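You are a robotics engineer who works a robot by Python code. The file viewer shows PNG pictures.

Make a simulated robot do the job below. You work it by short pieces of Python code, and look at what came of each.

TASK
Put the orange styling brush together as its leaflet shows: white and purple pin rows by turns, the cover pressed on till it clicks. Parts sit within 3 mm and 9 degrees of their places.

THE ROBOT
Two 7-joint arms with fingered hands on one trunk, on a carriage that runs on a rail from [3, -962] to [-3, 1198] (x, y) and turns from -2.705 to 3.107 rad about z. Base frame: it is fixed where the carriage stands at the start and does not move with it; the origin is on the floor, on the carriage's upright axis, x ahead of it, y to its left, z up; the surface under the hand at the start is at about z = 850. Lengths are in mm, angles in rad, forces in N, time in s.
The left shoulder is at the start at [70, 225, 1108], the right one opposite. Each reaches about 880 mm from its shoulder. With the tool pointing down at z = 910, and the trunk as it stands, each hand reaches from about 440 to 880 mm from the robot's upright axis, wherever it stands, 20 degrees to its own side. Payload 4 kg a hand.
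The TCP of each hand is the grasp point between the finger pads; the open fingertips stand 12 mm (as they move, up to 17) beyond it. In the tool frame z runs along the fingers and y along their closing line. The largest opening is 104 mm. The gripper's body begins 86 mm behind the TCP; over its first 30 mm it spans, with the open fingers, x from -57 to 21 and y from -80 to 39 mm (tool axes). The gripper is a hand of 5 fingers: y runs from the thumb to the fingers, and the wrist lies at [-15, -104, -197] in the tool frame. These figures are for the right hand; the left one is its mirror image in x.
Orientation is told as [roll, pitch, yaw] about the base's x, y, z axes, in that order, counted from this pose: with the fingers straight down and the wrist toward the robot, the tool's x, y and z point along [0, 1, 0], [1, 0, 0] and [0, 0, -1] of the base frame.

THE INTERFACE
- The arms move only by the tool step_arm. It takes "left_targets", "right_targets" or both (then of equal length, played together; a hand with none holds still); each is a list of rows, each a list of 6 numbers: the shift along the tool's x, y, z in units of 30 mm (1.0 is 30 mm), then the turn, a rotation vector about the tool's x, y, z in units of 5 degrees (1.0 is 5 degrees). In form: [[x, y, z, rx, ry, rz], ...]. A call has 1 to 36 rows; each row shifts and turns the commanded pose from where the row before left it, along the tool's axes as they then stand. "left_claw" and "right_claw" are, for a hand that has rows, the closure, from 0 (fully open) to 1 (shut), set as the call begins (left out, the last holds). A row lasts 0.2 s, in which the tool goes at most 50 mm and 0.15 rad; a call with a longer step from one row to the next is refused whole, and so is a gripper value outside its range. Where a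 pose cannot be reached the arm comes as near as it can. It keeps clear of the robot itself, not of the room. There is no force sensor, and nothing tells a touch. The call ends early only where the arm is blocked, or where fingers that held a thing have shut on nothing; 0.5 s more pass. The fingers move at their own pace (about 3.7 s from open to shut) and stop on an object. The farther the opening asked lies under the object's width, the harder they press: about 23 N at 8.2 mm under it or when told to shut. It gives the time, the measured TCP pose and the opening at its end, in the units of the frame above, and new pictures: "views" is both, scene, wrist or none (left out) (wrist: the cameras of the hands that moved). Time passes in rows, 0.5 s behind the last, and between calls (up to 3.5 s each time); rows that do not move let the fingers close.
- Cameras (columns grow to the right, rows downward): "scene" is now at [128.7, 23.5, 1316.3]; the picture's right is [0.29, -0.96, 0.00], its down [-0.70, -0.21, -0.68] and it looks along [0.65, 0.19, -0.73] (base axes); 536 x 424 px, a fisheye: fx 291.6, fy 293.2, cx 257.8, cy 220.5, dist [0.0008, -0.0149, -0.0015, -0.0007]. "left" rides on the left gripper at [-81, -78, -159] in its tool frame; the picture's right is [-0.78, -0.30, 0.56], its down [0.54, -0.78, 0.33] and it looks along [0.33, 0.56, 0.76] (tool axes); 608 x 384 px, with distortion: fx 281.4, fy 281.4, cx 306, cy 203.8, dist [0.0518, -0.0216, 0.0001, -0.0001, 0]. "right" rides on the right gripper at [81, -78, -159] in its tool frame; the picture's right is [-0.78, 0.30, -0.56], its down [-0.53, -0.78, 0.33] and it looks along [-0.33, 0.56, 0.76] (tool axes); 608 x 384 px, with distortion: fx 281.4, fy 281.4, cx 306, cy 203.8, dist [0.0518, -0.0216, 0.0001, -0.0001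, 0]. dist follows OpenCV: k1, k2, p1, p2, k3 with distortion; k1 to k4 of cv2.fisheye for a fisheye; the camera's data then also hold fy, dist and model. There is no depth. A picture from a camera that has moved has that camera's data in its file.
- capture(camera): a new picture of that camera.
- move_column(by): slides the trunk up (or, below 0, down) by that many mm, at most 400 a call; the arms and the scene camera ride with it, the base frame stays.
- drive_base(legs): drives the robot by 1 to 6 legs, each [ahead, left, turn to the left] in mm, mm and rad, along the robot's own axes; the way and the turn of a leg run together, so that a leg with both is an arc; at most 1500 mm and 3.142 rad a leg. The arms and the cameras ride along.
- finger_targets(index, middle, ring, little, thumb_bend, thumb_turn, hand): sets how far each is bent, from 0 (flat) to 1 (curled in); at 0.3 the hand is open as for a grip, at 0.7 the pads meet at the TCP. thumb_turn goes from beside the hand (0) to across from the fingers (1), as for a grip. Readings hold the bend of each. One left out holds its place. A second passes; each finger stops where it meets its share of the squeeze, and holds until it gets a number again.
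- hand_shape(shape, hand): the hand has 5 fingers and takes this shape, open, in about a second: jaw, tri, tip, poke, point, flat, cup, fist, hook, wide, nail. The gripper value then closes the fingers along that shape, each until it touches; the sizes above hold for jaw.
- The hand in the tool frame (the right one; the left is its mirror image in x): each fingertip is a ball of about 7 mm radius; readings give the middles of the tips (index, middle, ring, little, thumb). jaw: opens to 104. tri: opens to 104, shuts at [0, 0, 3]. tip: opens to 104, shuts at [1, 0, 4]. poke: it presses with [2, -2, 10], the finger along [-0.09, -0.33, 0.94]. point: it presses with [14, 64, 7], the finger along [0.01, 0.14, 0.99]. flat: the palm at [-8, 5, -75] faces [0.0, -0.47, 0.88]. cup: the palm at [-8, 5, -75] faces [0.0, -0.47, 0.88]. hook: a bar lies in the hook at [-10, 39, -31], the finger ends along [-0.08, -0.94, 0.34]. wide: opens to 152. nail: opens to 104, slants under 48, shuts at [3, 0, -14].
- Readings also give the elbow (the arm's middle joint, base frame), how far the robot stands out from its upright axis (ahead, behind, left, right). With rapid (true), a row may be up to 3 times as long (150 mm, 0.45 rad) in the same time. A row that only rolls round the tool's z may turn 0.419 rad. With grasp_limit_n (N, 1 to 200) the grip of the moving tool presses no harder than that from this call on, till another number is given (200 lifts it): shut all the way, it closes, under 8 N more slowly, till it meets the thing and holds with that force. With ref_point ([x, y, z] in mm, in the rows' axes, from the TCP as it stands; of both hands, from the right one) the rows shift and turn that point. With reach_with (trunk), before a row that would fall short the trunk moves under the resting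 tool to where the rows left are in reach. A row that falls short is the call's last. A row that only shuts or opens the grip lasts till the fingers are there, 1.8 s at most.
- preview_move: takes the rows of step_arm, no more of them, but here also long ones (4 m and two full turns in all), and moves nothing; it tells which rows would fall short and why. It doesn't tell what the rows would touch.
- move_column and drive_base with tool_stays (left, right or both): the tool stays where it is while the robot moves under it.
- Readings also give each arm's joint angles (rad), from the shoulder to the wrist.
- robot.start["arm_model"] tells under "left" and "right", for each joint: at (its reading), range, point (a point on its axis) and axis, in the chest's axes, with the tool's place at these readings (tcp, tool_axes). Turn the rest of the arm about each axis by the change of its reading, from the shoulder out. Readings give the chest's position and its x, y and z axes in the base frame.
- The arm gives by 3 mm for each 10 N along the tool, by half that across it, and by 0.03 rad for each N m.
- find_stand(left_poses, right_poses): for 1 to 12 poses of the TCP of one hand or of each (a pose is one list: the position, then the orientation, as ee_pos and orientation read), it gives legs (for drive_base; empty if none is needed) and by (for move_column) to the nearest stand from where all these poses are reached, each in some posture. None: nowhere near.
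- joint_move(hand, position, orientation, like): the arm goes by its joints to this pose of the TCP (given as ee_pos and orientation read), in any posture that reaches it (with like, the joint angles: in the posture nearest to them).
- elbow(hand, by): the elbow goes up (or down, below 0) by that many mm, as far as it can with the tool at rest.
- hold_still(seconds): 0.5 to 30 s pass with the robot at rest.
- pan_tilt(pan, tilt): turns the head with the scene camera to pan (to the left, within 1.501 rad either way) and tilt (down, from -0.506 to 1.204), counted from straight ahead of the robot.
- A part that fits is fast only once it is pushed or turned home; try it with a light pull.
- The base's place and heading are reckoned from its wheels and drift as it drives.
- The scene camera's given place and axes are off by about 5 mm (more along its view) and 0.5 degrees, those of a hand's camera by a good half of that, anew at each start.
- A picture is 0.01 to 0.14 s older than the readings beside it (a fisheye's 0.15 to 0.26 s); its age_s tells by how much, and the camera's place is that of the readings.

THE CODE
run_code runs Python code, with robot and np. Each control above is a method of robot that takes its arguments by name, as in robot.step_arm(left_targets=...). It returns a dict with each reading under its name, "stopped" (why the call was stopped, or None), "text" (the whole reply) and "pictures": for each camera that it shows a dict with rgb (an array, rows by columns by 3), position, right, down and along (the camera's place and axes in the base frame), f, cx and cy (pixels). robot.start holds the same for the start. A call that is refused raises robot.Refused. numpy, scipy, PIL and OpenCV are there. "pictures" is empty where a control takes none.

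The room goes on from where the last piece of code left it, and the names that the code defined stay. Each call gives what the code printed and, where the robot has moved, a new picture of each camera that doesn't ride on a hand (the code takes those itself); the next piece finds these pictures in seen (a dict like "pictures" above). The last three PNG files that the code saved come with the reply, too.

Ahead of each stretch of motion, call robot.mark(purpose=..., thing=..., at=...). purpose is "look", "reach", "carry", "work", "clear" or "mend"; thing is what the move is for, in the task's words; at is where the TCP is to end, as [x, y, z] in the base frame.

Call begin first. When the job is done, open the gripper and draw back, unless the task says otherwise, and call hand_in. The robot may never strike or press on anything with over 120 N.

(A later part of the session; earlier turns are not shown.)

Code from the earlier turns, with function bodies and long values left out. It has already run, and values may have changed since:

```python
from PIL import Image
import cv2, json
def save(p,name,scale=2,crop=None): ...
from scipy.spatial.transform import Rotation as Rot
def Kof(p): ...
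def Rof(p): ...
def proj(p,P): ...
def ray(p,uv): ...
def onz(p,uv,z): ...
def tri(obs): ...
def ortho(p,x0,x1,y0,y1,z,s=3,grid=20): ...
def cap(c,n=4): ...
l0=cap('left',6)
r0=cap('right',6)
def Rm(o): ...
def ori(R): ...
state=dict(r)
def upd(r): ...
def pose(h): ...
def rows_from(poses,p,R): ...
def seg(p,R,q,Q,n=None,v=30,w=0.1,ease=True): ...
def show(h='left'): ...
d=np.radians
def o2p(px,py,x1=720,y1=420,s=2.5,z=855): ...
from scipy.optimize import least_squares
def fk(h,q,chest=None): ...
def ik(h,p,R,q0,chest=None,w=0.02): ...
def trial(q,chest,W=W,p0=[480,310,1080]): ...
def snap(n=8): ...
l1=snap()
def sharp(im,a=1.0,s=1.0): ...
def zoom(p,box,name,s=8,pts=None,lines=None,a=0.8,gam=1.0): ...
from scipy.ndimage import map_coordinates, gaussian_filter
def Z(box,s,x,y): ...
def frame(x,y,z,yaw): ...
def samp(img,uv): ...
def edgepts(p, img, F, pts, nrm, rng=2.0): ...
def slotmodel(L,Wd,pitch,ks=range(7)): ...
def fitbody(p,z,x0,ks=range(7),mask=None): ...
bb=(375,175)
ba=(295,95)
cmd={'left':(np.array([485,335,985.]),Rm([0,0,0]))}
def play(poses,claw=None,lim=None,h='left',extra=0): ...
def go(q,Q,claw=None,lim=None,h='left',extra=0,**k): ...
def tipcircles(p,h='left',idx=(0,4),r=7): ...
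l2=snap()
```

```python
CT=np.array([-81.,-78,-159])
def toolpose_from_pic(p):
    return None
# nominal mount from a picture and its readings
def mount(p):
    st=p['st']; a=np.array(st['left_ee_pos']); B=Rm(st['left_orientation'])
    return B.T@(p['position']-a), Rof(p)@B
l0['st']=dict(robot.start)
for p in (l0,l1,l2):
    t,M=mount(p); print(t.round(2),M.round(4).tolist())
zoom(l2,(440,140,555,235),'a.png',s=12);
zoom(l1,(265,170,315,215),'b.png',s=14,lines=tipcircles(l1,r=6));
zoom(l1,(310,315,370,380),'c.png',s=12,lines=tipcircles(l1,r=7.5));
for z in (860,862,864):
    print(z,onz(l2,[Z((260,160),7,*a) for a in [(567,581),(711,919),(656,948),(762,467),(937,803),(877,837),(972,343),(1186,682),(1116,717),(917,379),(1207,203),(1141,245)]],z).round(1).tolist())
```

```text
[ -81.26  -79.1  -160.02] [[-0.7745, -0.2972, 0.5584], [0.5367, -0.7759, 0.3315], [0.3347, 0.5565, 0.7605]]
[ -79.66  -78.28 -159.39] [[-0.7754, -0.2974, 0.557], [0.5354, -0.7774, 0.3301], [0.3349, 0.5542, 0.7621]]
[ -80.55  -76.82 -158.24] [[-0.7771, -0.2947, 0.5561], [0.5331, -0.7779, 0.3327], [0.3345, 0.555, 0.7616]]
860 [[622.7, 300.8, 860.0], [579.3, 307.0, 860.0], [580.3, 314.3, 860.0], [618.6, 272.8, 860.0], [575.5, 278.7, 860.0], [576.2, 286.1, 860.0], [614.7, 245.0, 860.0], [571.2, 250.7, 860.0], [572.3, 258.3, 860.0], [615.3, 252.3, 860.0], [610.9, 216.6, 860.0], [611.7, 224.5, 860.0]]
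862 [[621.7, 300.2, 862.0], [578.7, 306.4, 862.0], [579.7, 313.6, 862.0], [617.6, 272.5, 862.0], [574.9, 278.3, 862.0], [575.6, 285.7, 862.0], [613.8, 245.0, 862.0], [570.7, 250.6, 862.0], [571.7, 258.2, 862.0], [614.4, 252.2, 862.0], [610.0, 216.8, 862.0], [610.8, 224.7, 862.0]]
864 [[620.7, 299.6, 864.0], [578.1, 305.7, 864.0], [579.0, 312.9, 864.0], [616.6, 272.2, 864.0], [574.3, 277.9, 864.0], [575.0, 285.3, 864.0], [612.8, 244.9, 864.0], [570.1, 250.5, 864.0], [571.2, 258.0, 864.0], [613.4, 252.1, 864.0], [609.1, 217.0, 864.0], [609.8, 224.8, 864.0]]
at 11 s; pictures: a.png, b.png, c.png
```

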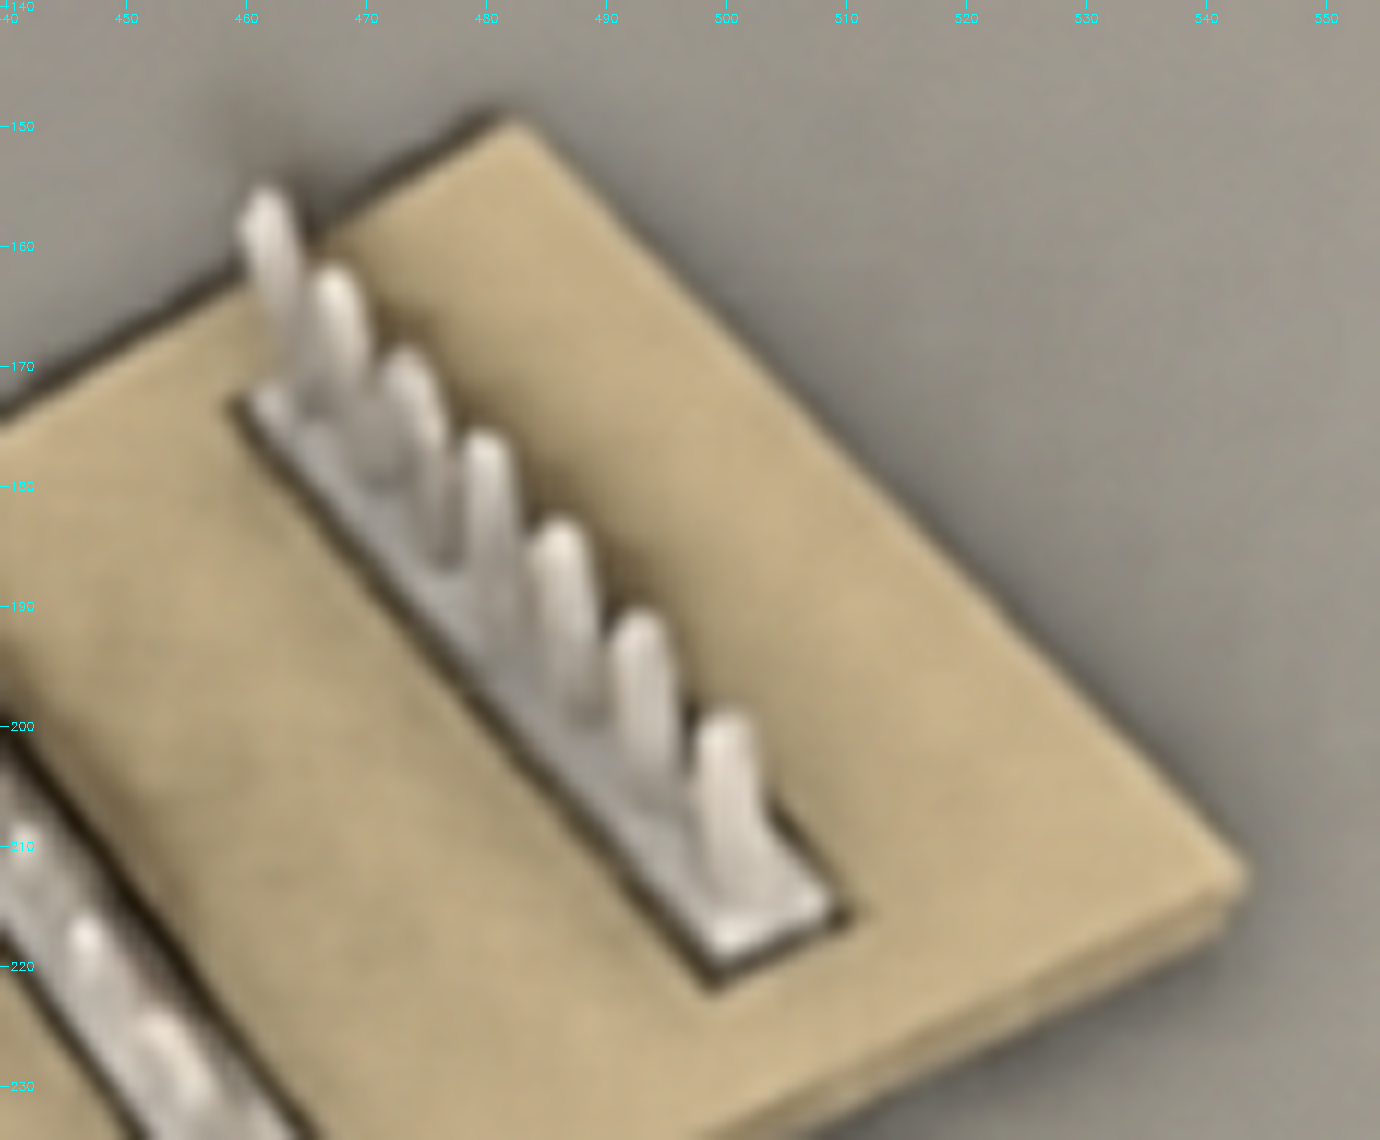

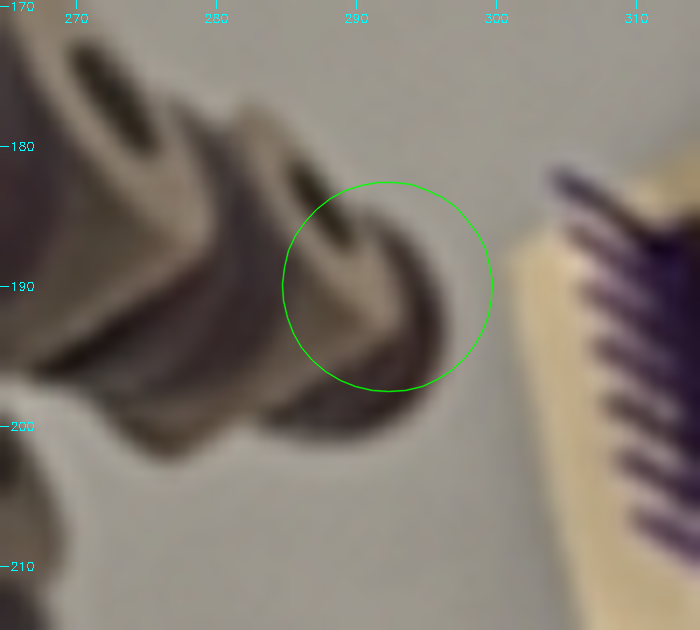

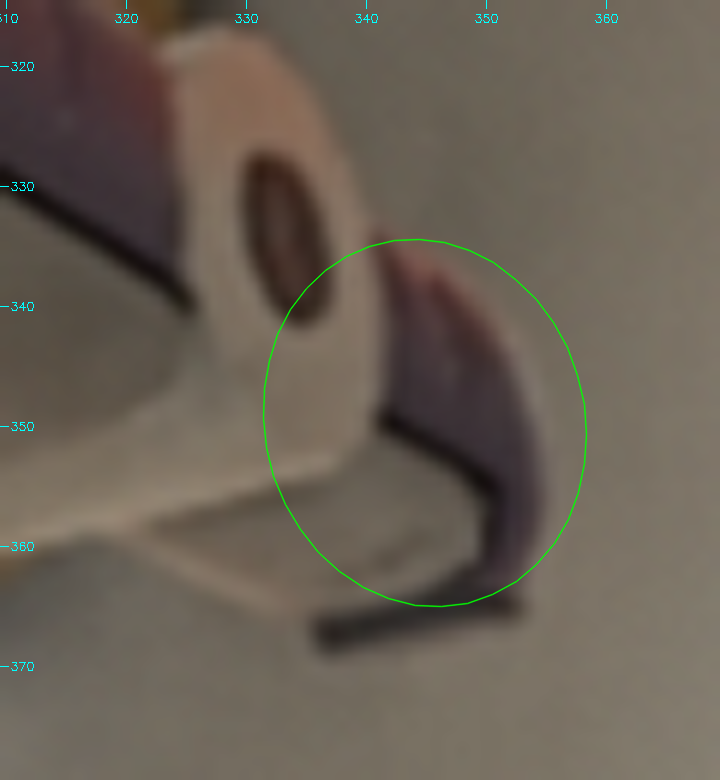

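```python
MOUNTS=[mount(p) for p in (l0,l1,l2)]
def setmount():
    global MT,MM
    MT=np.mean([m[0] for m in MOUNTS],0); MT=np.clip(MT,CT-.5,CT+.5)
    u,s,vt=np.linalg.svd(np.mean([m[1] for m in MOUNTS],0)); MM=u@vt
setmount()
def tool(p):
    B=Rof(p).T@MM; return p['position']-B@MT,B
for p in (l0,l1,l2):
    a,B=tool(p); f=fk('left',p['st']['left_joint angles'],[0,0,1108]); print(a.round(2),np.degrees(ori(B)).round(2),p['st']['left_ee_pos'],f[0].round(1))
def tipcircles(p,idx=(0,4),rs=(6,7.5)):
    st=p['st']; a,B=p['tool'] if 'tool' in p else tool(p); out=[]
    for i,r in zip(idx,rs):
        c=a+B@np.array(st['left_fingertips'][i]); v=c-p['position']; v/=np.linalg.norm(v)
        e1=np.cross(v,[0,0,1]);e1/=np.linalg.norm(e1);e2=np.cross(v,e1); t=np.linspace(0,2*np.pi,40)[:,None]
        out.append(proj(p,c+r*(np.cos(t)*e1+np.sin(t)*e2)))
    return out
ims=[zoom(l0,(265,170,320,225),None,s=9,lines=tipcircles(l0,(0,1,2,3),(6,6,6,6))),zoom(l1,(265,170,320,225),None,s=9,lines=tipcircles(l1)),zoom(l2,(265,185,320,240),None,s=9,lines=tipcircles(l2))]
ims2=[zoom(l0,(315,320,370,375),None,s=9,lines=tipcircles(l0)),zoom(l1,(315,320,370,375),None,s=9,lines=tipcircles(l1)),zoom(l2,(300,280,355,335),None,s=9,lines=tipcircles(l2))]
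Image.fromarray(np.vstack([np.hstack(ims),np.hstack(ims2)])).save('a.png')
for z in (863,865,867): print(z,fitbody(l2,z,[474,264.1,6.15,42.7,6.8,14]))
```

```text
[ 430.14  409.91 1258.18] [ 0.01 -0.05 -0.09] [430.9, 410.6, 1257.2] [ 431.6  409.8 1258.4]
[484.08 335.38 985.79] [-0.04  0.25 -0.01] [484.5, 334.5, 985.7] [484.9 334.4 984.8]
[600.84 307.77 915.33] [-0.15  0.26 -7.91] [599.7, 308.1, 916.4] [600.2 308.8 914.8]
863 (array([489.75, 264.13,   6.32,  13.06,   6.49,  13.95]), 72, 0.18)
865 (array([ 559.88,  271.19,    6.33, -127.64,    6.81,   13.86]), 25, 0.4)
867 (array([ 589.77,  275.48,    6.53, -187.93,    6.58,   13.63]), 21, 0.49)
at 11 s; pictures: a.png
```

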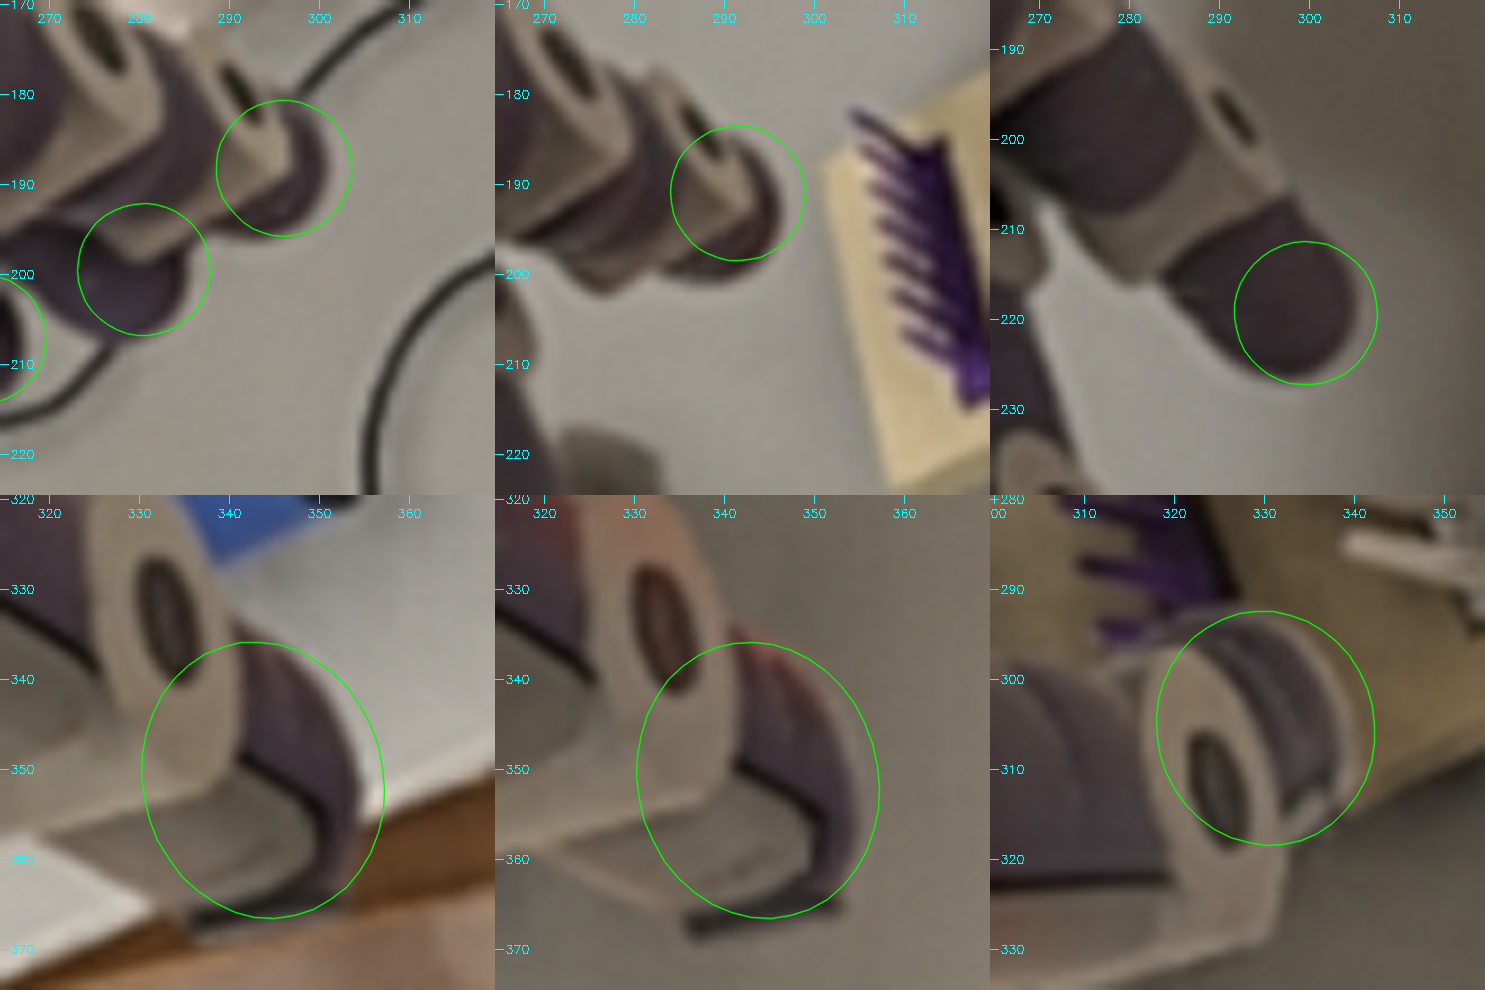

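```python
DC=np.array([-1.2,-0.4,0.9,0,0,0.])   # camera mount correction (tool axes): shift, rotvec
def prior(p):
    a,B=tool(p); st=p['st']; a2=np.array(st['left_ee_pos']); B2=Rm(st['left_orientation'])
    a3,B3,_=fk('left',st['left_joint angles'],[0,0,1108])
    return (a+a2+.6*a3)/2.6, Rot.from_matrix([B,B2,B3]).mean([1,1,.7]).as_matrix()
def camat(p,a,B,dc=None):
    dc=DC if dc is None else dc
    q=dict(p); q['position']=a+B@(MT+dc[:3]); M=MM@Rot.from_rotvec(dc[3:]).as_matrix().T@B.T
    q['right'],q['down'],q['along']=M; q['tool']=(a,B); return q
def corrected(p,e=np.zeros(6),dc=None):
    if 'prior' not in p: p['prior']=prior(p)
    a,B=p['prior']; return camat(p,a+e[:3],Rot.from_rotvec(e[3:]).as_matrix()@B,dc)
RK=np.array([596.2,278.3,862.3,-8.1,42.5,6.5,28.0,56.3,204.5])  # x y z yaw gapL gapW pitch outerW outerL
BD=np.array([473.8,262.7,864.2,6.15,42.7,6.75,14.0])
def rackmodel(x):
    L,Wd,pt,OW,OL=x[4:9]; P,N=slotmodel(L,Wd,pt); K=[0]*len(P); P=list(P);N=list(N)
    for t in np.linspace(-.47,.47,40): P.append([OW/2,t*OL,0]);N.append([1,0,0]);K.append(1)
    for sg in (-1,1):
        for t in np.linspace(-.42,.42,12): P.append([t*OW,sg*OL/2,0]);N.append([0,sg,0]);K.append(1)
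    return np.array(P,float),np.array(N,float),np.array(K)
def valley(p,img,F,pts,nrm,rng=1.5):
    ts=np.linspace(-rng,rng,int(rng*20)+1)
    def S(o): return proj(p,F((pts[:,None,:]+nrm[:,None,:]*(ts+o)[None,:,None]).reshape(-1,3)))
    uv=S(0); v=np.minimum(samp(img,S(1.2)),samp(img,S(-1.2)))-samp(img,uv); v=v.reshape(len(pts),-1)
    c=(samp(img,S(1.0))+samp(img,S(-1.0))-2*samp(img,uv)).reshape(len(pts),-1); i=c.argmax(1); ar=np.arange(len(pts))
    uv=uv.reshape(len(pts),-1,2)[ar,i]
    return uv,v[ar,i]*((i>0)&(i<len(ts)-1)&(uv[:,0]>2)&(uv[:,0]<605)&(uv[:,1]>2)&(uv[:,1]<381))
inrack=[1]*7; PH=[15,15,20,20,15,20,20]
def handmask(q,grow=3):
    m=np.zeros((384,608),np.uint8)
    cv2.fillPoly(m,[np.array([[0,140],[240,140],[280,170],[295,200],[288,260],[300,292],[335,300],[337,338],[280,350],[0,383]])],1)
    for c in tipcircles(q,rs=(7,8.5)): cv2.fillPoly(m,[c.round().astype(np.int32)],1)
    return cv2.dilate(m,np.ones((grow,grow),np.uint8))
def boxmask(m,q,F,x,y0,y1,z0,z1):
    c=proj(q,F([[a,b,cc] for a in(-x,x) for b in(y0,y1) for cc in(z0,z1)]))
    cv2.fillConvexPoly(m,cv2.convexHull(np.clip(c,-3000,3000).round().astype(np.int32)),1)
def free(m,uv):
    u=np.clip(uv.round().astype(int),0,[607,383]); return m[u[:,1],u[:,0]]==0
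def rackobs(q,rng=1.5,m=None):
    F=frame(*RK[:4]); P,N,K=rackmodel(RK); im=q['rgb'].astype(float)
    if m is None: m=handmask(q)
    for k in range(7):
        if inrack[k]: boxmask(m,q,F,19,(3-k)*RK[6]-2,(3-k)*RK[6]+2,2,PH[k]+1)
    uv,g=valley(q,np.log(im.sum(2)+10),F,P,N,rng); ok=g>.12
    sl=np.r_[np.repeat(np.arange(7),30),[-1]*(len(P)-210)]
    for k in (0,1,4): ok[sl==k]=False
    ch=(im[:,:,0]+im[:,:,1])/2-im[:,:,2]
    uv2,g2=edgepts(q,im[:,:,0],F,P,-N,rng+.5)
    uv[K==1]=uv2[K==1]; ok[K==1]=g2[K==1]>10
    uv3,g3=edgepts(q,im[:,:,0],F,P+N*.25,N,rng)
    for k in range(7):
        if not inrack[k]: ok[sl==k]=False
    return uv,ok&free(m,uv)
inbody=[0]*7
def bodyobs(q,rng=1.5,m=None):
    F=frame(*BD[:4]); P,N=slotmodel(*BD[4:7]); 
    if m is None: m=handmask(q)
    uv,g=edgepts(q,q['rgb'][:,:,0].astype(float),F,P,N,rng); ok=g>15
    for k in range(7):
        if inbody[k]: boxmask(m,q,F,19,(3-k)*14-2,(3-k)*14+2,0,21); ok[30*k:30*k+30]=False
    return uv,ok&free(m,uv)
def edgeres(q,F,P,N,uv):
    T=np.cross(N,[0,0,1.]); a=proj(q,F(P)); t=proj(q,F(P+T))-a; t/=np.linalg.norm(t,axis=1,keepdims=True)
    e=uv-a; return e[:,0]*t[:,1]-e[:,1]*t[:,0]
SIG=np.array([.45,.45,.45,.0013,.0013,.0013])
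DC0=DC.copy()
def bundle(ps,its=(2.5,1.5),reobs=True):
    global RK,BD,DC
    for p in ps: p.setdefault('e',np.zeros(6))
    for rng in its:
        if reobs:
          for p in ps:
            q=corrected(p,p['e']); p['ro']=rackobs(q,rng); p['bo']=bodyobs(q,rng)
        def f(x):
            rk,bd,dc=x[:9],x[9:16],x[16:22]; out=[]
            Pr,Nr,_=rackmodel(rk); Pb,Nb=slotmodel(*bd[4:])
            for i,p in enumerate(ps):
                e=x[22+6*i:28+6*i]; q=corrected(p,e,dc)
                uv,ok=p['ro']
                if ok.any(): r_=edgeres(q,frame(*rk[:4]),Pr[ok],Nr[ok],uv[ok]); out.append(np.arcsinh(r_/.3)*.5)
                uv,ok=p['bo']
                if ok.any(): r_=edgeres(q,frame(*bd[:4]),Pb[ok],Nb[ok],uv[ok]); out.append(np.arcsinh(r_/.3)*.6)
                out.append(e/SIG)
            tp=np.array([[0,30,4],[0,-30,4.]])
            out.append((proj(camat(ps[0],np.zeros(3),np.eye(3),dc),tp)-proj(camat(ps[0],np.zeros(3),np.eye(3),DC0),tp)).ravel()/.6)
            out+= [dc[:3]/2.5,dc[3:]/.005,[(bd[6]-14)/.01]]
            return np.concatenate(out)
        s=least_squares(f,np.r_[RK,BD,DC,np.concatenate([p['e'] for p in ps])],x_scale='jac'); x=s.x
        RK,BD,DC=x[:9],x[9:16],x[16:22]
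        for i,p in enumerate(ps): p['e']=x[22+6*i:28+6*i]
    print('RK',RK.round(2).tolist(),'\nBD',BD.round(2).tolist(),'\nDC',DC[:3].round(2),np.degrees(DC[3:]).round(2),'rms',np.std(s.fun).round(2))
    for p in ps: print(p['e'][:3].round(2),np.degrees(p['e'][3:]).round(2),p['ro'][1].sum(),p['bo'][1].sum())
bundle([l0,l1,l2])
q=corrected(l2,l2['e']); print(q['tool'][0],np.degrees(ori(q['tool'][1])))
zoom(q,(270,140,550,320),'a.png',s=5,pts=l2['ro'][0][l2['ro'][1]]);
F=frame(*RK[:4]); Rr=Rot.from_euler('z',RK[3],degrees=True).as_matrix()
def onplane(q,uv,o,n):
    dd=ray(q,uv); c=q['position']; return c+dd*(((o-c)@n)/(dd@n))[:,None]
for k,uv in [(2,[Z((260,160),7,*a) for a in [(447,571),(462,620),(479,671),(497,719),(521,769),(541,824),(563,878)]]),(6,[Z((440,140),12,*a) for a in [(268,212),(335,292),(408,372),(483,455),(560,545),(642,636),(727,735)]]),(1,[Z((260,160),7,*a) for a in [(290,702),(306,749),(320,795),(338,844),(353,893),(368,944)]])]:
    o=F([0,(3-k)*RK[6],0])[0]; print(k,((onplane(q,uv,o,Rr[:,1])-o)@Rr)[:,[0,2]].round(1).tolist())
```

```text
RK [884.84, 257.9, 863.46, -7.96, 622.53, -63.48, 40.2, -524.66, 173.87] 
BD [473.89, 261.99, 864.11, 6.2, 42.6, 6.66, 14.0] 
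DC [-0.74 -0.3   0.56] [ 0.05 -0.16  0.01] rms 0.32
[ 0.05 -0.02 -0.02] [ 0.   -0.01 -0.01] 10 210
[-0.11 -0.   -0.15] [-0.    0.01  0.01] 22 210
[0.05 0.02 0.17] [-0.01  0.   -0.01] 42 32
[600.304168   308.15816134 915.78637751] [-0.09219368  0.32304347 -7.96792437]
2 [[-232.0, -52.8], [-241.4, -51.2], [-250.6, -50.1], [-258.8, -49.8], [-266.8, -51.4], [-275.6, -50.9], [-283.9, -51.2]]
6 [[-224.2, -68.9], [-232.7, -70.1], [-241.9, -69.6], [-251.0, -69.3], [-259.8, -70.2], [-268.9, -70.1], [-277.9, -71.0]]
1 [[-232.1, -63.6], [-240.8, -63.8], [-249.2, -63.5], [-257.8, -64.2], [-266.2, -63.9], [-274.7, -63.4]]
at 11 s; pictures: a.png
```

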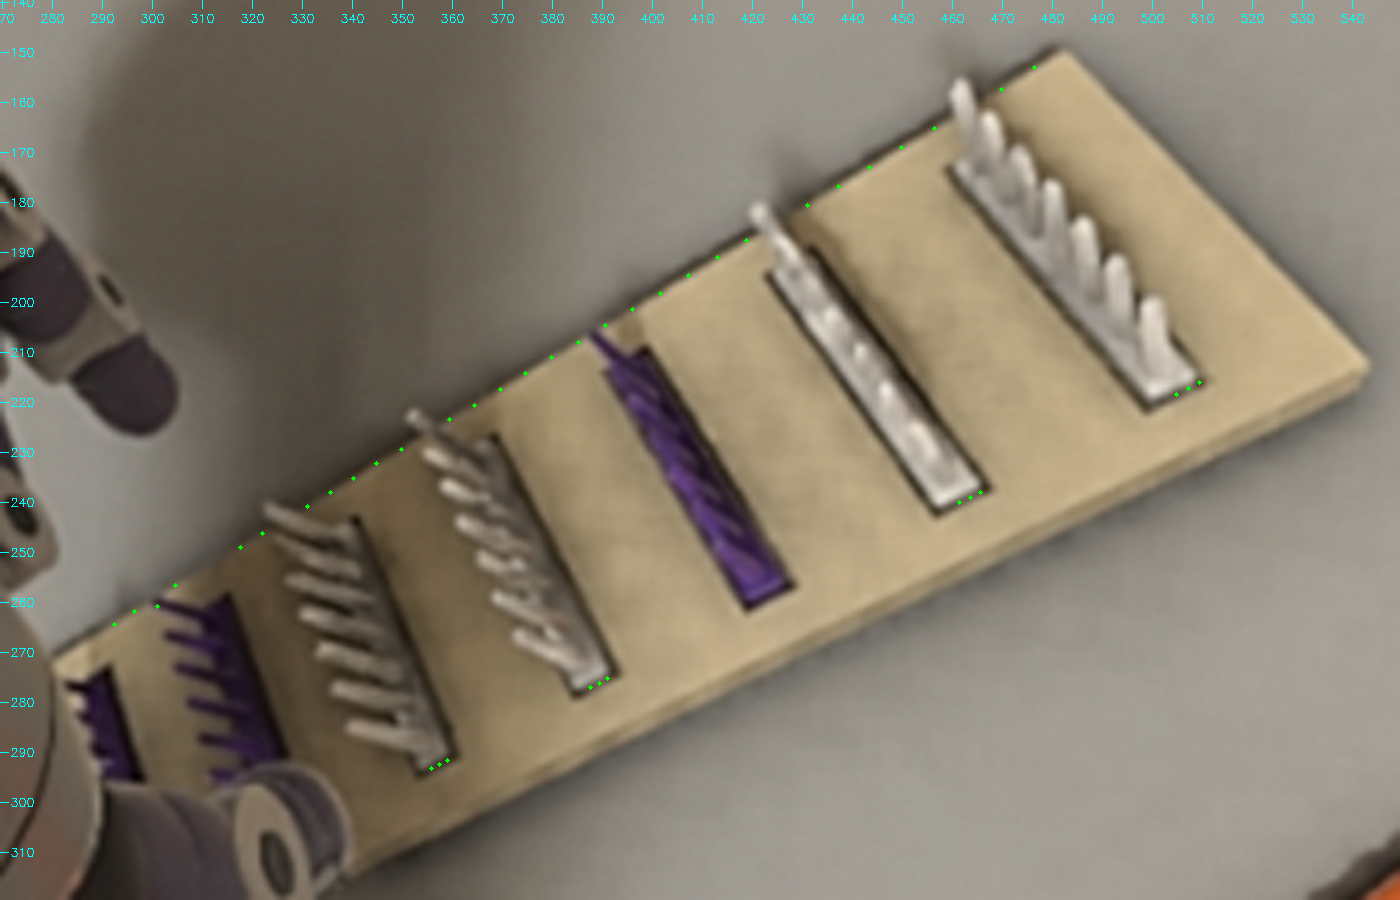

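```python
q=corrected(l2,l2['e'])
c=onz(q,[Z((260,160),7,762,467),Z((260,160),7,877,837)],862).mean(0); print(c)
RK=np.array([c[0],c[1],862,-8.05,42.3,6.5,28.0,56.3,204.0]); RK0=RK.copy()
import inspect
def bundle(ps,its=(2.5,1.5),new=None):
    global RK,BD,DC
    for p in ps: p.setdefault('e',np.zeros(6))
    for rng in its:
        for p in (ps if new is None else new):
            q=corrected(p,p['e']); p['ro']=rackobs(q,rng,p['mask'].copy() if 'mask' in p else None); p['bo']=bodyobs(q,rng,p['mask'].copy() if 'mask' in p else None)
        def f(x):
            rk,bd,dc=x[:9],x[9:16],x[16:22]; out=[]
            Pr,Nr,_=rackmodel(rk); Pb,Nb=slotmodel(*bd[4:])
            for i,p in enumerate(ps):
                e=x[22+6*i:28+6*i]; q=corrected(p,e,dc)
                uv,ok=p['ro']
                if ok.any(): r_=edgeres(q,frame(*rk[:4]),Pr[ok],Nr[ok],uv[ok]); out.append(np.arcsinh(r_/.3)*.5)
                uv,ok=p['bo']
                if ok.any(): r_=edgeres(q,frame(*bd[:4]),Pb[ok],Nb[ok],uv[ok]); out.append(np.arcsinh(r_/.3)*.6)
                out.append(e/SIG)
            tp=np.array([[0,30,4],[0,-30,4.]])
            out.append((proj(camat(ps[0],np.zeros(3),np.eye(3),dc),tp)-proj(camat(ps[0],np.zeros(3),np.eye(3),DC0),tp)).ravel()/.6)
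            out+= [dc[:3]/2.5,dc[3:]/.005,[(bd[6]-14)/.01],(rk[4:]-RK0[4:])/[.5,.3,.1,1,2]]
            return np.concatenate(out)
        s=least_squares(f,np.r_[RK,BD,DC,np.concatenate([p['e'] for p in ps])],x_scale='jac',max_nfev=15); x=s.x
        RK,BD,DC=x[:9],x[9:16],x[16:22]
        for i,p in enumerate(ps): p['e']=x[22+6*i:28+6*i]
    print('RK',RK.round(2).tolist(),'\nBD',BD.round(2).tolist(),'\nDC',DC[:3].round(2),np.degrees(DC[3:]).round(2),'rms',np.std(s.fun).round(2))
    for p in ps: print(p['e'][:3].round(2),np.degrees(p['e'][3:]).round(2),p['ro'][1].sum(),p['bo'][1].sum())
bundle([l0,l1,l2],(2,1.5,1.2))
q=corrected(l2,l2['e']); print(q['tool'][0],np.degrees(ori(q['tool'][1])))
zoom(q,(270,140,550,320),'a.png',s=5,pts=l2['ro'][0][l2['ro'][1]]);
F=frame(*RK[:4]); Rr=Rot.from_euler('z',RK[3],degrees=True).as_matrix()
for k,uv in [(2,[Z((260,160),7,*a) for a in [(447,571),(462,620),(479,671),(497,719),(521,769),(541,824),(563,878)]]),(6,[Z((440,140),12,*a) for a in [(268,212),(335,292),(408,372),(483,455),(560,545),(642,636),(727,735)]]),(1,[Z((260,160),7,*a) for a in [(290,702),(306,749),(320,795),(338,844),(353,893),(368,944)]])]:
    o=F([0,(3-k)*RK[6],0])[0]; print(k,o.round(1),((onplane(q,uv,o,Rr[:,1])-o)@Rr)[:,[0,2]].round(1).tolist())
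```

```text
[595.21554514 278.19930266 862.        ]
RK [595.25, 278.42, 861.79, -8.0, 42.32, 7.18, 28.0, 56.37, 204.17] 
BD [473.75, 262.08, 863.92, 6.21, 42.57, 6.66, 14.0] 
DC [-0.84 -0.15  0.48] [ 0.09 -0.14 -0.01] rms 0.31
[ 0.11 -0.04 -0.06] [-0.   -0.02  0.02] 33 210
[-0.15  0.02 -0.38] [0.02 0.02 0.05] 86 210
[0.05 0.02 0.44] [-0.03  0.01 -0.06] 112 32
[600.29647576 308.15785975 916.05099649] [-0.1126016   0.32323933 -8.02428474]
2 [599.1 306.2 861.8] [[18.8, 25.4], [12.2, 26.5], [5.6, 27.3], [-0.2, 27.5], [-5.9, 26.3], [-12.2, 26.7], [-18.0, 26.5]]
6 [583.6 195.2 861.8] [[17.5, 27.6], [11.9, 26.8], [5.8, 27.2], [-0.2, 27.4], [-6.1, 26.7], [-12.1, 26.9], [-18.1, 26.2]]
1 [603.  333.9 861.8] [[18.3, 18.8], [12.1, 18.6], [6.1, 18.9], [0.1, 18.4], [-5.9, 18.6], [-11.9, 19.0]]
at 11 s; pictures: a.png
```

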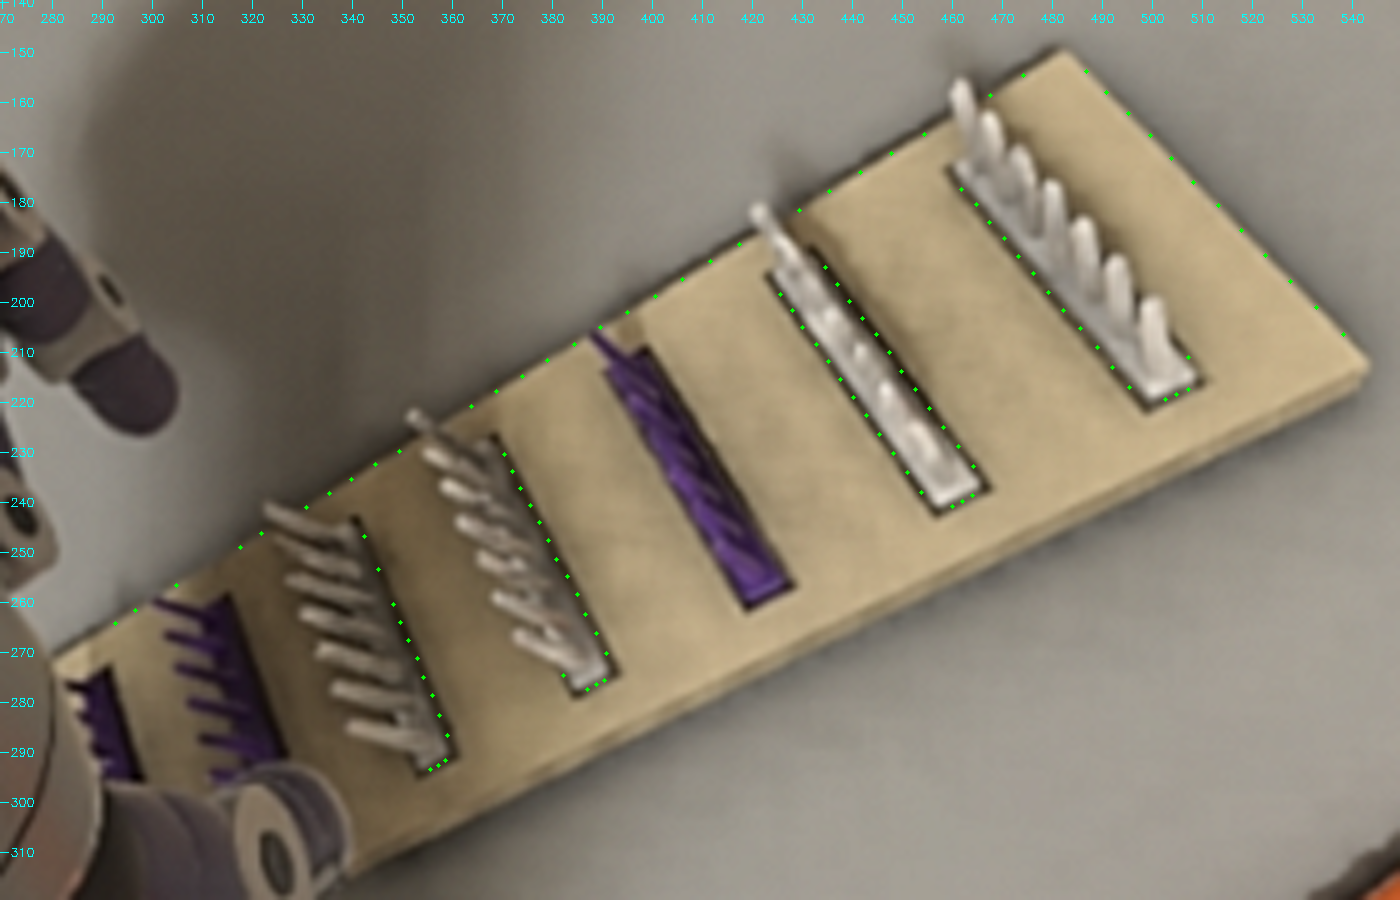

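```python
PH=[20,20,28,28,20,28,28]
def locate(p,its=(2,1.2),mask=None,sig=SIG,verbose=True):
    p.setdefault('e',np.zeros(6)); Pr,Nr,_=rackmodel(RK); Pb,Nb=slotmodel(*BD[4:])
    for rng in its:
        q=corrected(p,p['e']); m=handmask(q)
        if mask is not None: mask(m,q)
        p['mask']=m; p['ro']=rackobs(q,rng,m.copy()); p['bo']=bodyobs(q,rng,m.copy())
        def f(e):
            q=corrected(p,e); out=[]
            uv,ok=p['ro']
            if ok.any(): out.append(np.arcsinh(edgeres(q,frame(*RK[:4]),Pr[ok],Nr[ok],uv[ok])/.3)*.5)
            uv,ok=p['bo']
            if ok.any(): out.append(np.arcsinh(edgeres(q,frame(*BD[:4]),Pb[ok],Nb[ok],uv[ok])/.3)*.6)
            return np.concatenate(out+[e/sig])
        s=least_squares(f,p['e'],x_scale=sig); p['e']=s.x
    q=corrected(p,p['e'])
    if verbose: print('tool',q['tool'][0].round(2),np.degrees(ori(q['tool'][1])).round(2),'e',p['e'][:3].round(2),np.degrees(p['e'][3:]).round(2),'n',p['ro'][1].sum(),p['bo'][1].sum(),'rms',np.std(s.fun).round(2))
    return q
def bodyobs(q,rng=1.5,m=None):
    F=frame(*BD[:4]); P,N=slotmodel(*BD[4:7]); 
    if m is None: m=handmask(q)
    uv,g=edgepts(q,q['rgb'][:,:,0].astype(float),F,P,N,rng); ok=g>15
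    for k in range(7):
        if inbody[k]: boxmask(m,q,F,20,(3-k)*14-2,(3-k)*14+2,0,29 if k%2==0 else 21); ok[30*k:30*k+30]=False
    return uv,ok&free(m,uv)
def rowlines(q,F,ph=28,bh=0,L=41.6,W=6):
    Ls=[proj(q,F([[x,0,0],[x,0,ph-1.3]])) for x in range(-18,19,6)]
    for z in ([0,-bh] if bh else [0]): Ls.append(proj(q,F([[a*L/2,b*W/2,z] for a,b in[(1,1),(1,-1),(-1,-1),(-1,1),(1,1)]])))
    return Ls
def rackF(k): o=frame(*RK[:4])([0,(3-k)*RK[6],0])[0]; return frame(*o,RK[3])
def bodyF(k): o=frame(*BD[:4])([0,(3-k)*BD[6],0])[0]; return frame(*o,BD[3])
def rel(F,P):
    o=F([0,0,0])[0]; A=F(np.eye(3))-o; return (np.atleast_2d(P)-o)@A.T
def tips(q): a,B=q['tool']; return a+np.array(q['st']['left_fingertips'])[[0,4]]@B.T
RR=Rm(d([0.1,-0.3,-8.2]))
robot.mark(purpose="reach",thing="first white pin row",at=[599.4,305.8,877])
go([599.4,305.8,877],RR,v=15)
l3=snap(); q=locate(l3); print(rel(rackF(2),tips(q)).round(2))
zoom(q,(260,180,420,330),'a.png',s=8,lines=tipcircles(q)+rowlines(q,rackF(2)));
```

```text
t 11.6 stop None pos [600.0, 307.0, 877.6] err [0.6, 1.2, 0.6] [0.28, 0.26, -0.11] gap 51.1 tips [[0.6, 32.2, 3.7], [0.4, -33.8, 3.8]]
  !! left joints allow a turn about the tool's z of [3.142, -2.793]
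tool [599.38 307.06 878.42] [ 0.28 -0.11 -8.46] e [-0.15  0.25  0.99] [-0.04 -0.   -0.05] n 95 22 rms 0.42
[[ 32.31   1.3   12.99]
 [-33.69   1.62  12.77]]
at 12 s; pictures: scene, a.png
```

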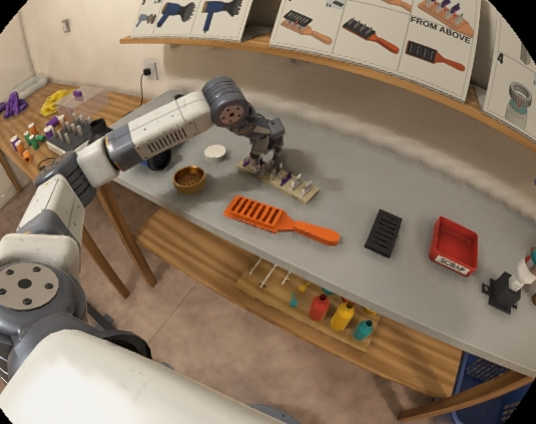

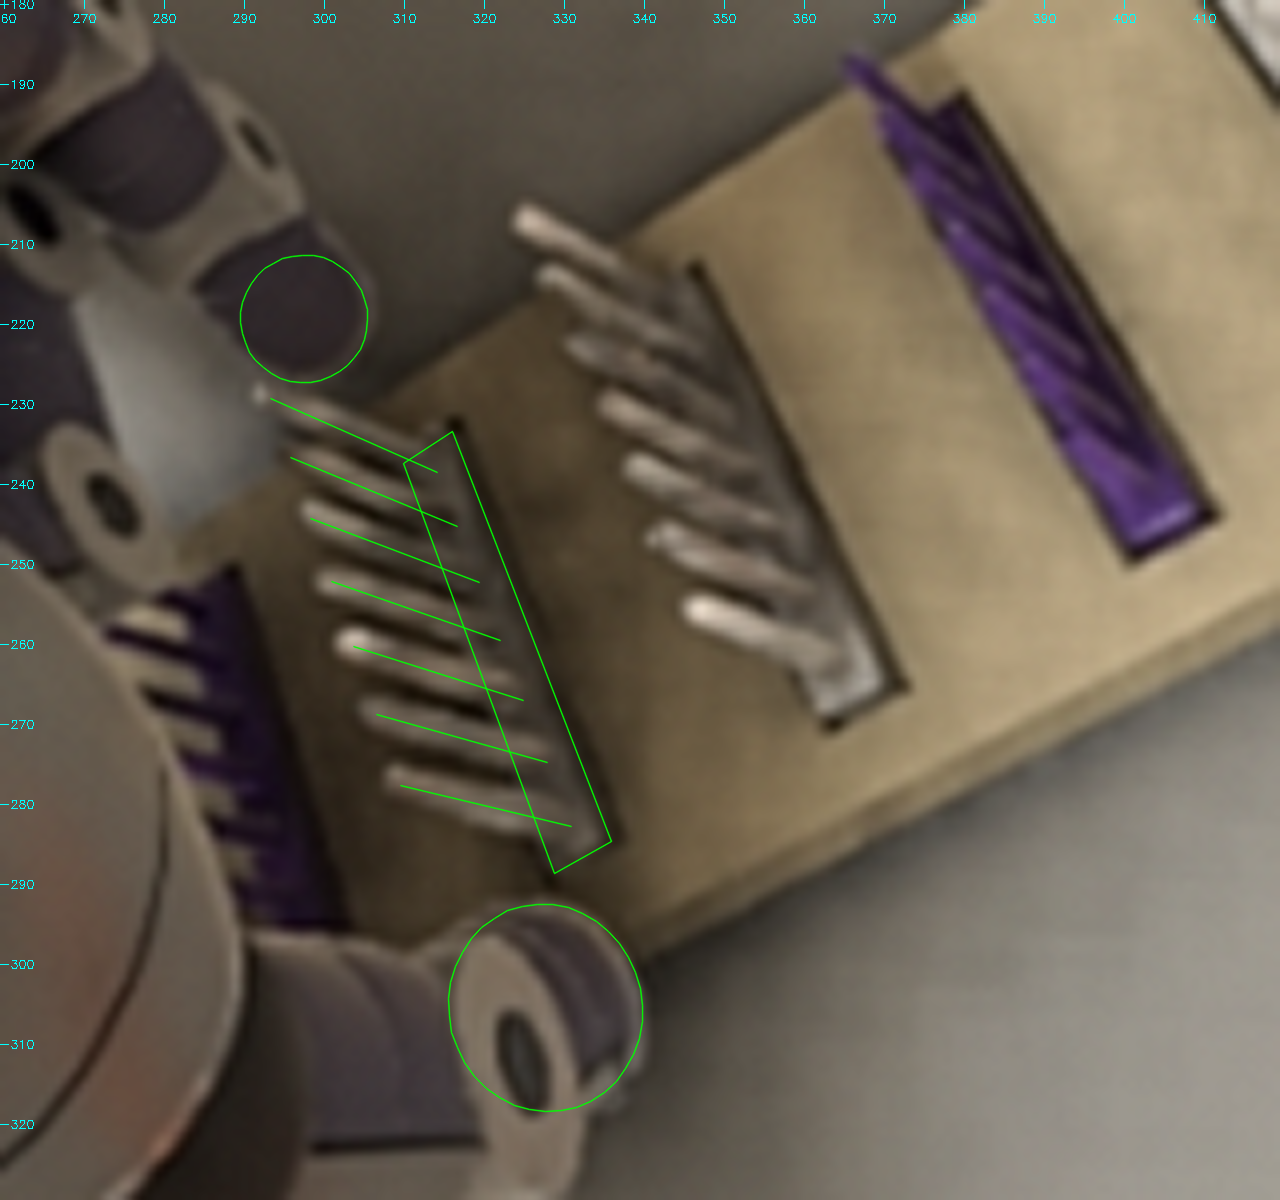

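```python
PICS=[l0,l1,l2,l3]
bundle(PICS,(1.2,))
q=corrected(l3,l3['e']); T=rel(rackF(2),tips(q)); print(T.round(2))
off=np.array([0,0,12])-T.mean(0); dv=Rot.from_euler('z',RK[3],degrees=True).apply(off); print(dv)
play([(cmd['left'][0]+dv,cmd['left'][1])],claw=0.56)
l4=snap(); q=locate(l4); print(rel(rackF(2),tips(q)).round(2))
zoom(q,(260,180,420,330),'a.png',s=8,lines=tipcircles(q)+rowlines(q,rackF(2)),gam=.7);
```

```text
RK [595.4, 278.31, 861.19, -7.98, 42.32, 7.21, 28.03, 56.4, 204.33] 
BD [473.72, 261.91, 863.66, 6.23, 42.58, 6.65, 14.0] 
DC [-0.81 -0.1   0.33] [ 0.12 -0.17 -0.01] rms 0.32
[ 0.15 -0.03 -0.1 ] [ 0.01 -0.03  0.03] 33 210
[-0.12 -0.06 -0.64] [0.03 0.03 0.06] 85 210
[ 0.1  -0.07  0.12] [-0.02  0.01 -0.05] 109 32
[-0.13  0.16  0.63] [-0.03 -0.   -0.04] 95 22
[[ 32.19   1.27  13.24]
 [-33.81   1.6   13.02]]
[ 0.60039893 -1.53060039 -1.12539301]
t 12.3 stop None pos [600.5, 303.5, 876.2] err [0.5, -0.8, 0.3] [0.27, 0.15, -0.11] gap 40.6 tips [[-1.2, 26.1, 2.4], [-0.2, -26.1, 3.3]]
  !! left joints allow a turn about the tool's z of [3.142, -2.793]
tool [599.57 304.51 875.54] [ 0.28 -0.15 -8.43] e [ 0.03  0.58 -0.26] [ 0.01  0.   -0.01] n 95 21 rms 0.36
[[ 26.59  -2.89  12.02]
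 [-25.59  -1.48  10.98]]
at 12 s; pictures: scene, a.png
```

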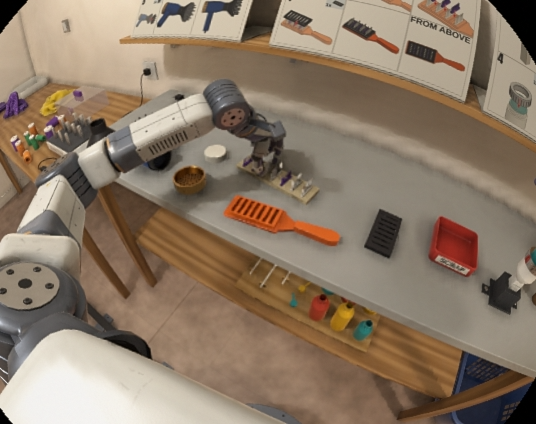

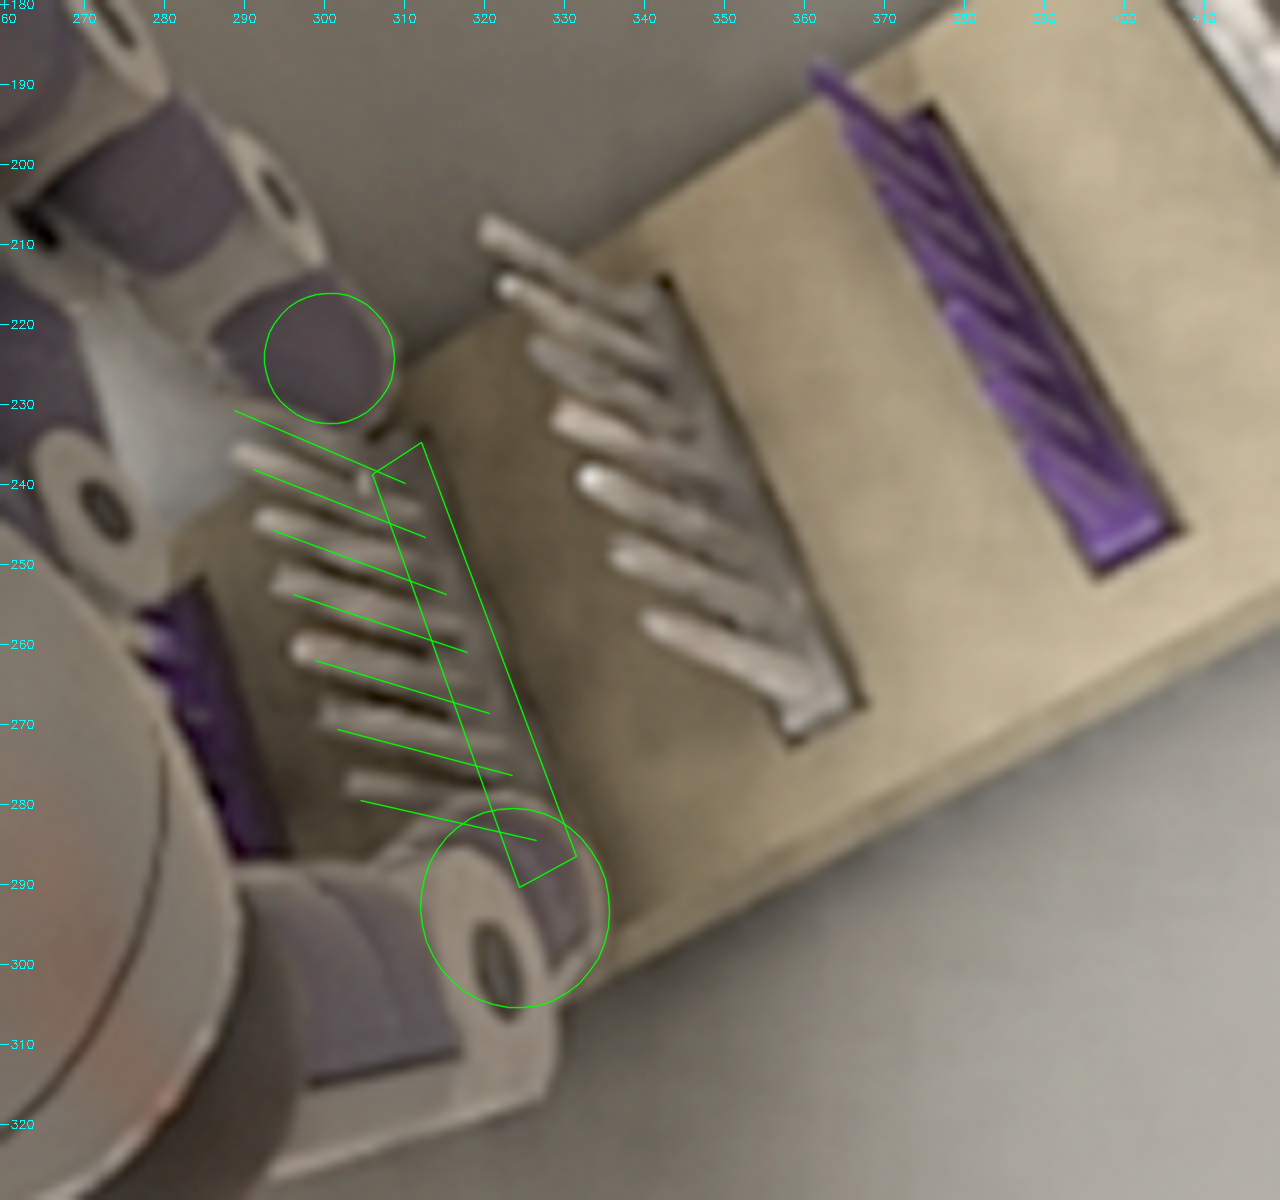

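```python
l5=snap(); print(l4['position'],l5['position'])
q=locate(l5); print(rel(rackF(2),tips(q)).round(2))
print(state['text'])
rr=robot.capture(camera='left'); print(rr.keys())
ims=[zoom(x,(265,200,350,320),None,s=7,gam=.6) for x in (l3,l5)]
Image.fromarray(np.hstack(ims)).save('a.png')
s3=cap('scene',8); zoom(s3,(225,120,335,210),'b.png',s=10,gam=.7);
```

```text
[ 508.8  235.7 1034. ] [ 508.8  235.7 1034. ]
tool [599.59 304.51 875.54] [ 0.28 -0.16 -8.44] e [ 0.05  0.58 -0.25] [ 0.01  0.   -0.03] n 92 21 rms 0.36
[[ 26.61  -2.9   12.02]
 [-25.58  -1.48  10.98]]
clock: 12.3
left_ee_pos: [600.5, 303.5, 876.2]
left_orientation: [0.006, -0.002, -0.145]
left_finger_gap: 40.6
left_shape: tip
left_bend: [0.56, 0.94, 0.96, 0.97, 0.55, 1.0]
left_fingertips: [[-1.2, 26.1, 2.4], [9.1, -4.1, -49.1], [25.6, -7.2, -57.4], [35.3, -7.6, -63.0], [-0.2, -26.1, 3.3]]
left_joint angles: [0.988, 1.026, -0.911, 1.796, 0.998, -1.204, 0.525]
left_elbow: [236.6, 506.3, 1013.7]
right_ee_pos: [477.3, -211.3, 1130.4]
right_orientation: [-0.001, -0.003, 0.17]
right_finger_gap: 103.6
right_shape: jaw
right_bend: [0.3, 0.3, 0.3, 0.3, 0.3, 0.97]
right_fingertips: [[6.1, 58.4, 3.4], [-10.9, 58.7, 4.1], [-27.2, 59.0, 0.4], [-43.7, 56.3, -19.2], [-0.5, -59.4, 1.7]]
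right_joint angles: [1.909, 1.002, -1.23, 2.047, -1.621, 1.63, -2.262]
right_elbow: [257.5, -498.1, 1178.4]
left joints allow a turn about the tool's z of: [3.142, -2.793]
trunk travel left (down, up): [-603.0, 337.0]
robot x, y, heading: [-0.6, 1.5, 0.001]
stands out: [649.0, 228.0, 1418.0, 1182.0]
chest position: [-0.5, 1.0, 1107.1]
chest axes: [[1.0, 0.0, 0.0], [0.0, 1.0, 0.0], [0.0, 0.0, 1.0]]
head pan, tilt: [0.548, 0.848]
dict_keys(['stopped', 'text', 'taken', 'pictures'])
at 12 s; pictures: a.png, b.png
```

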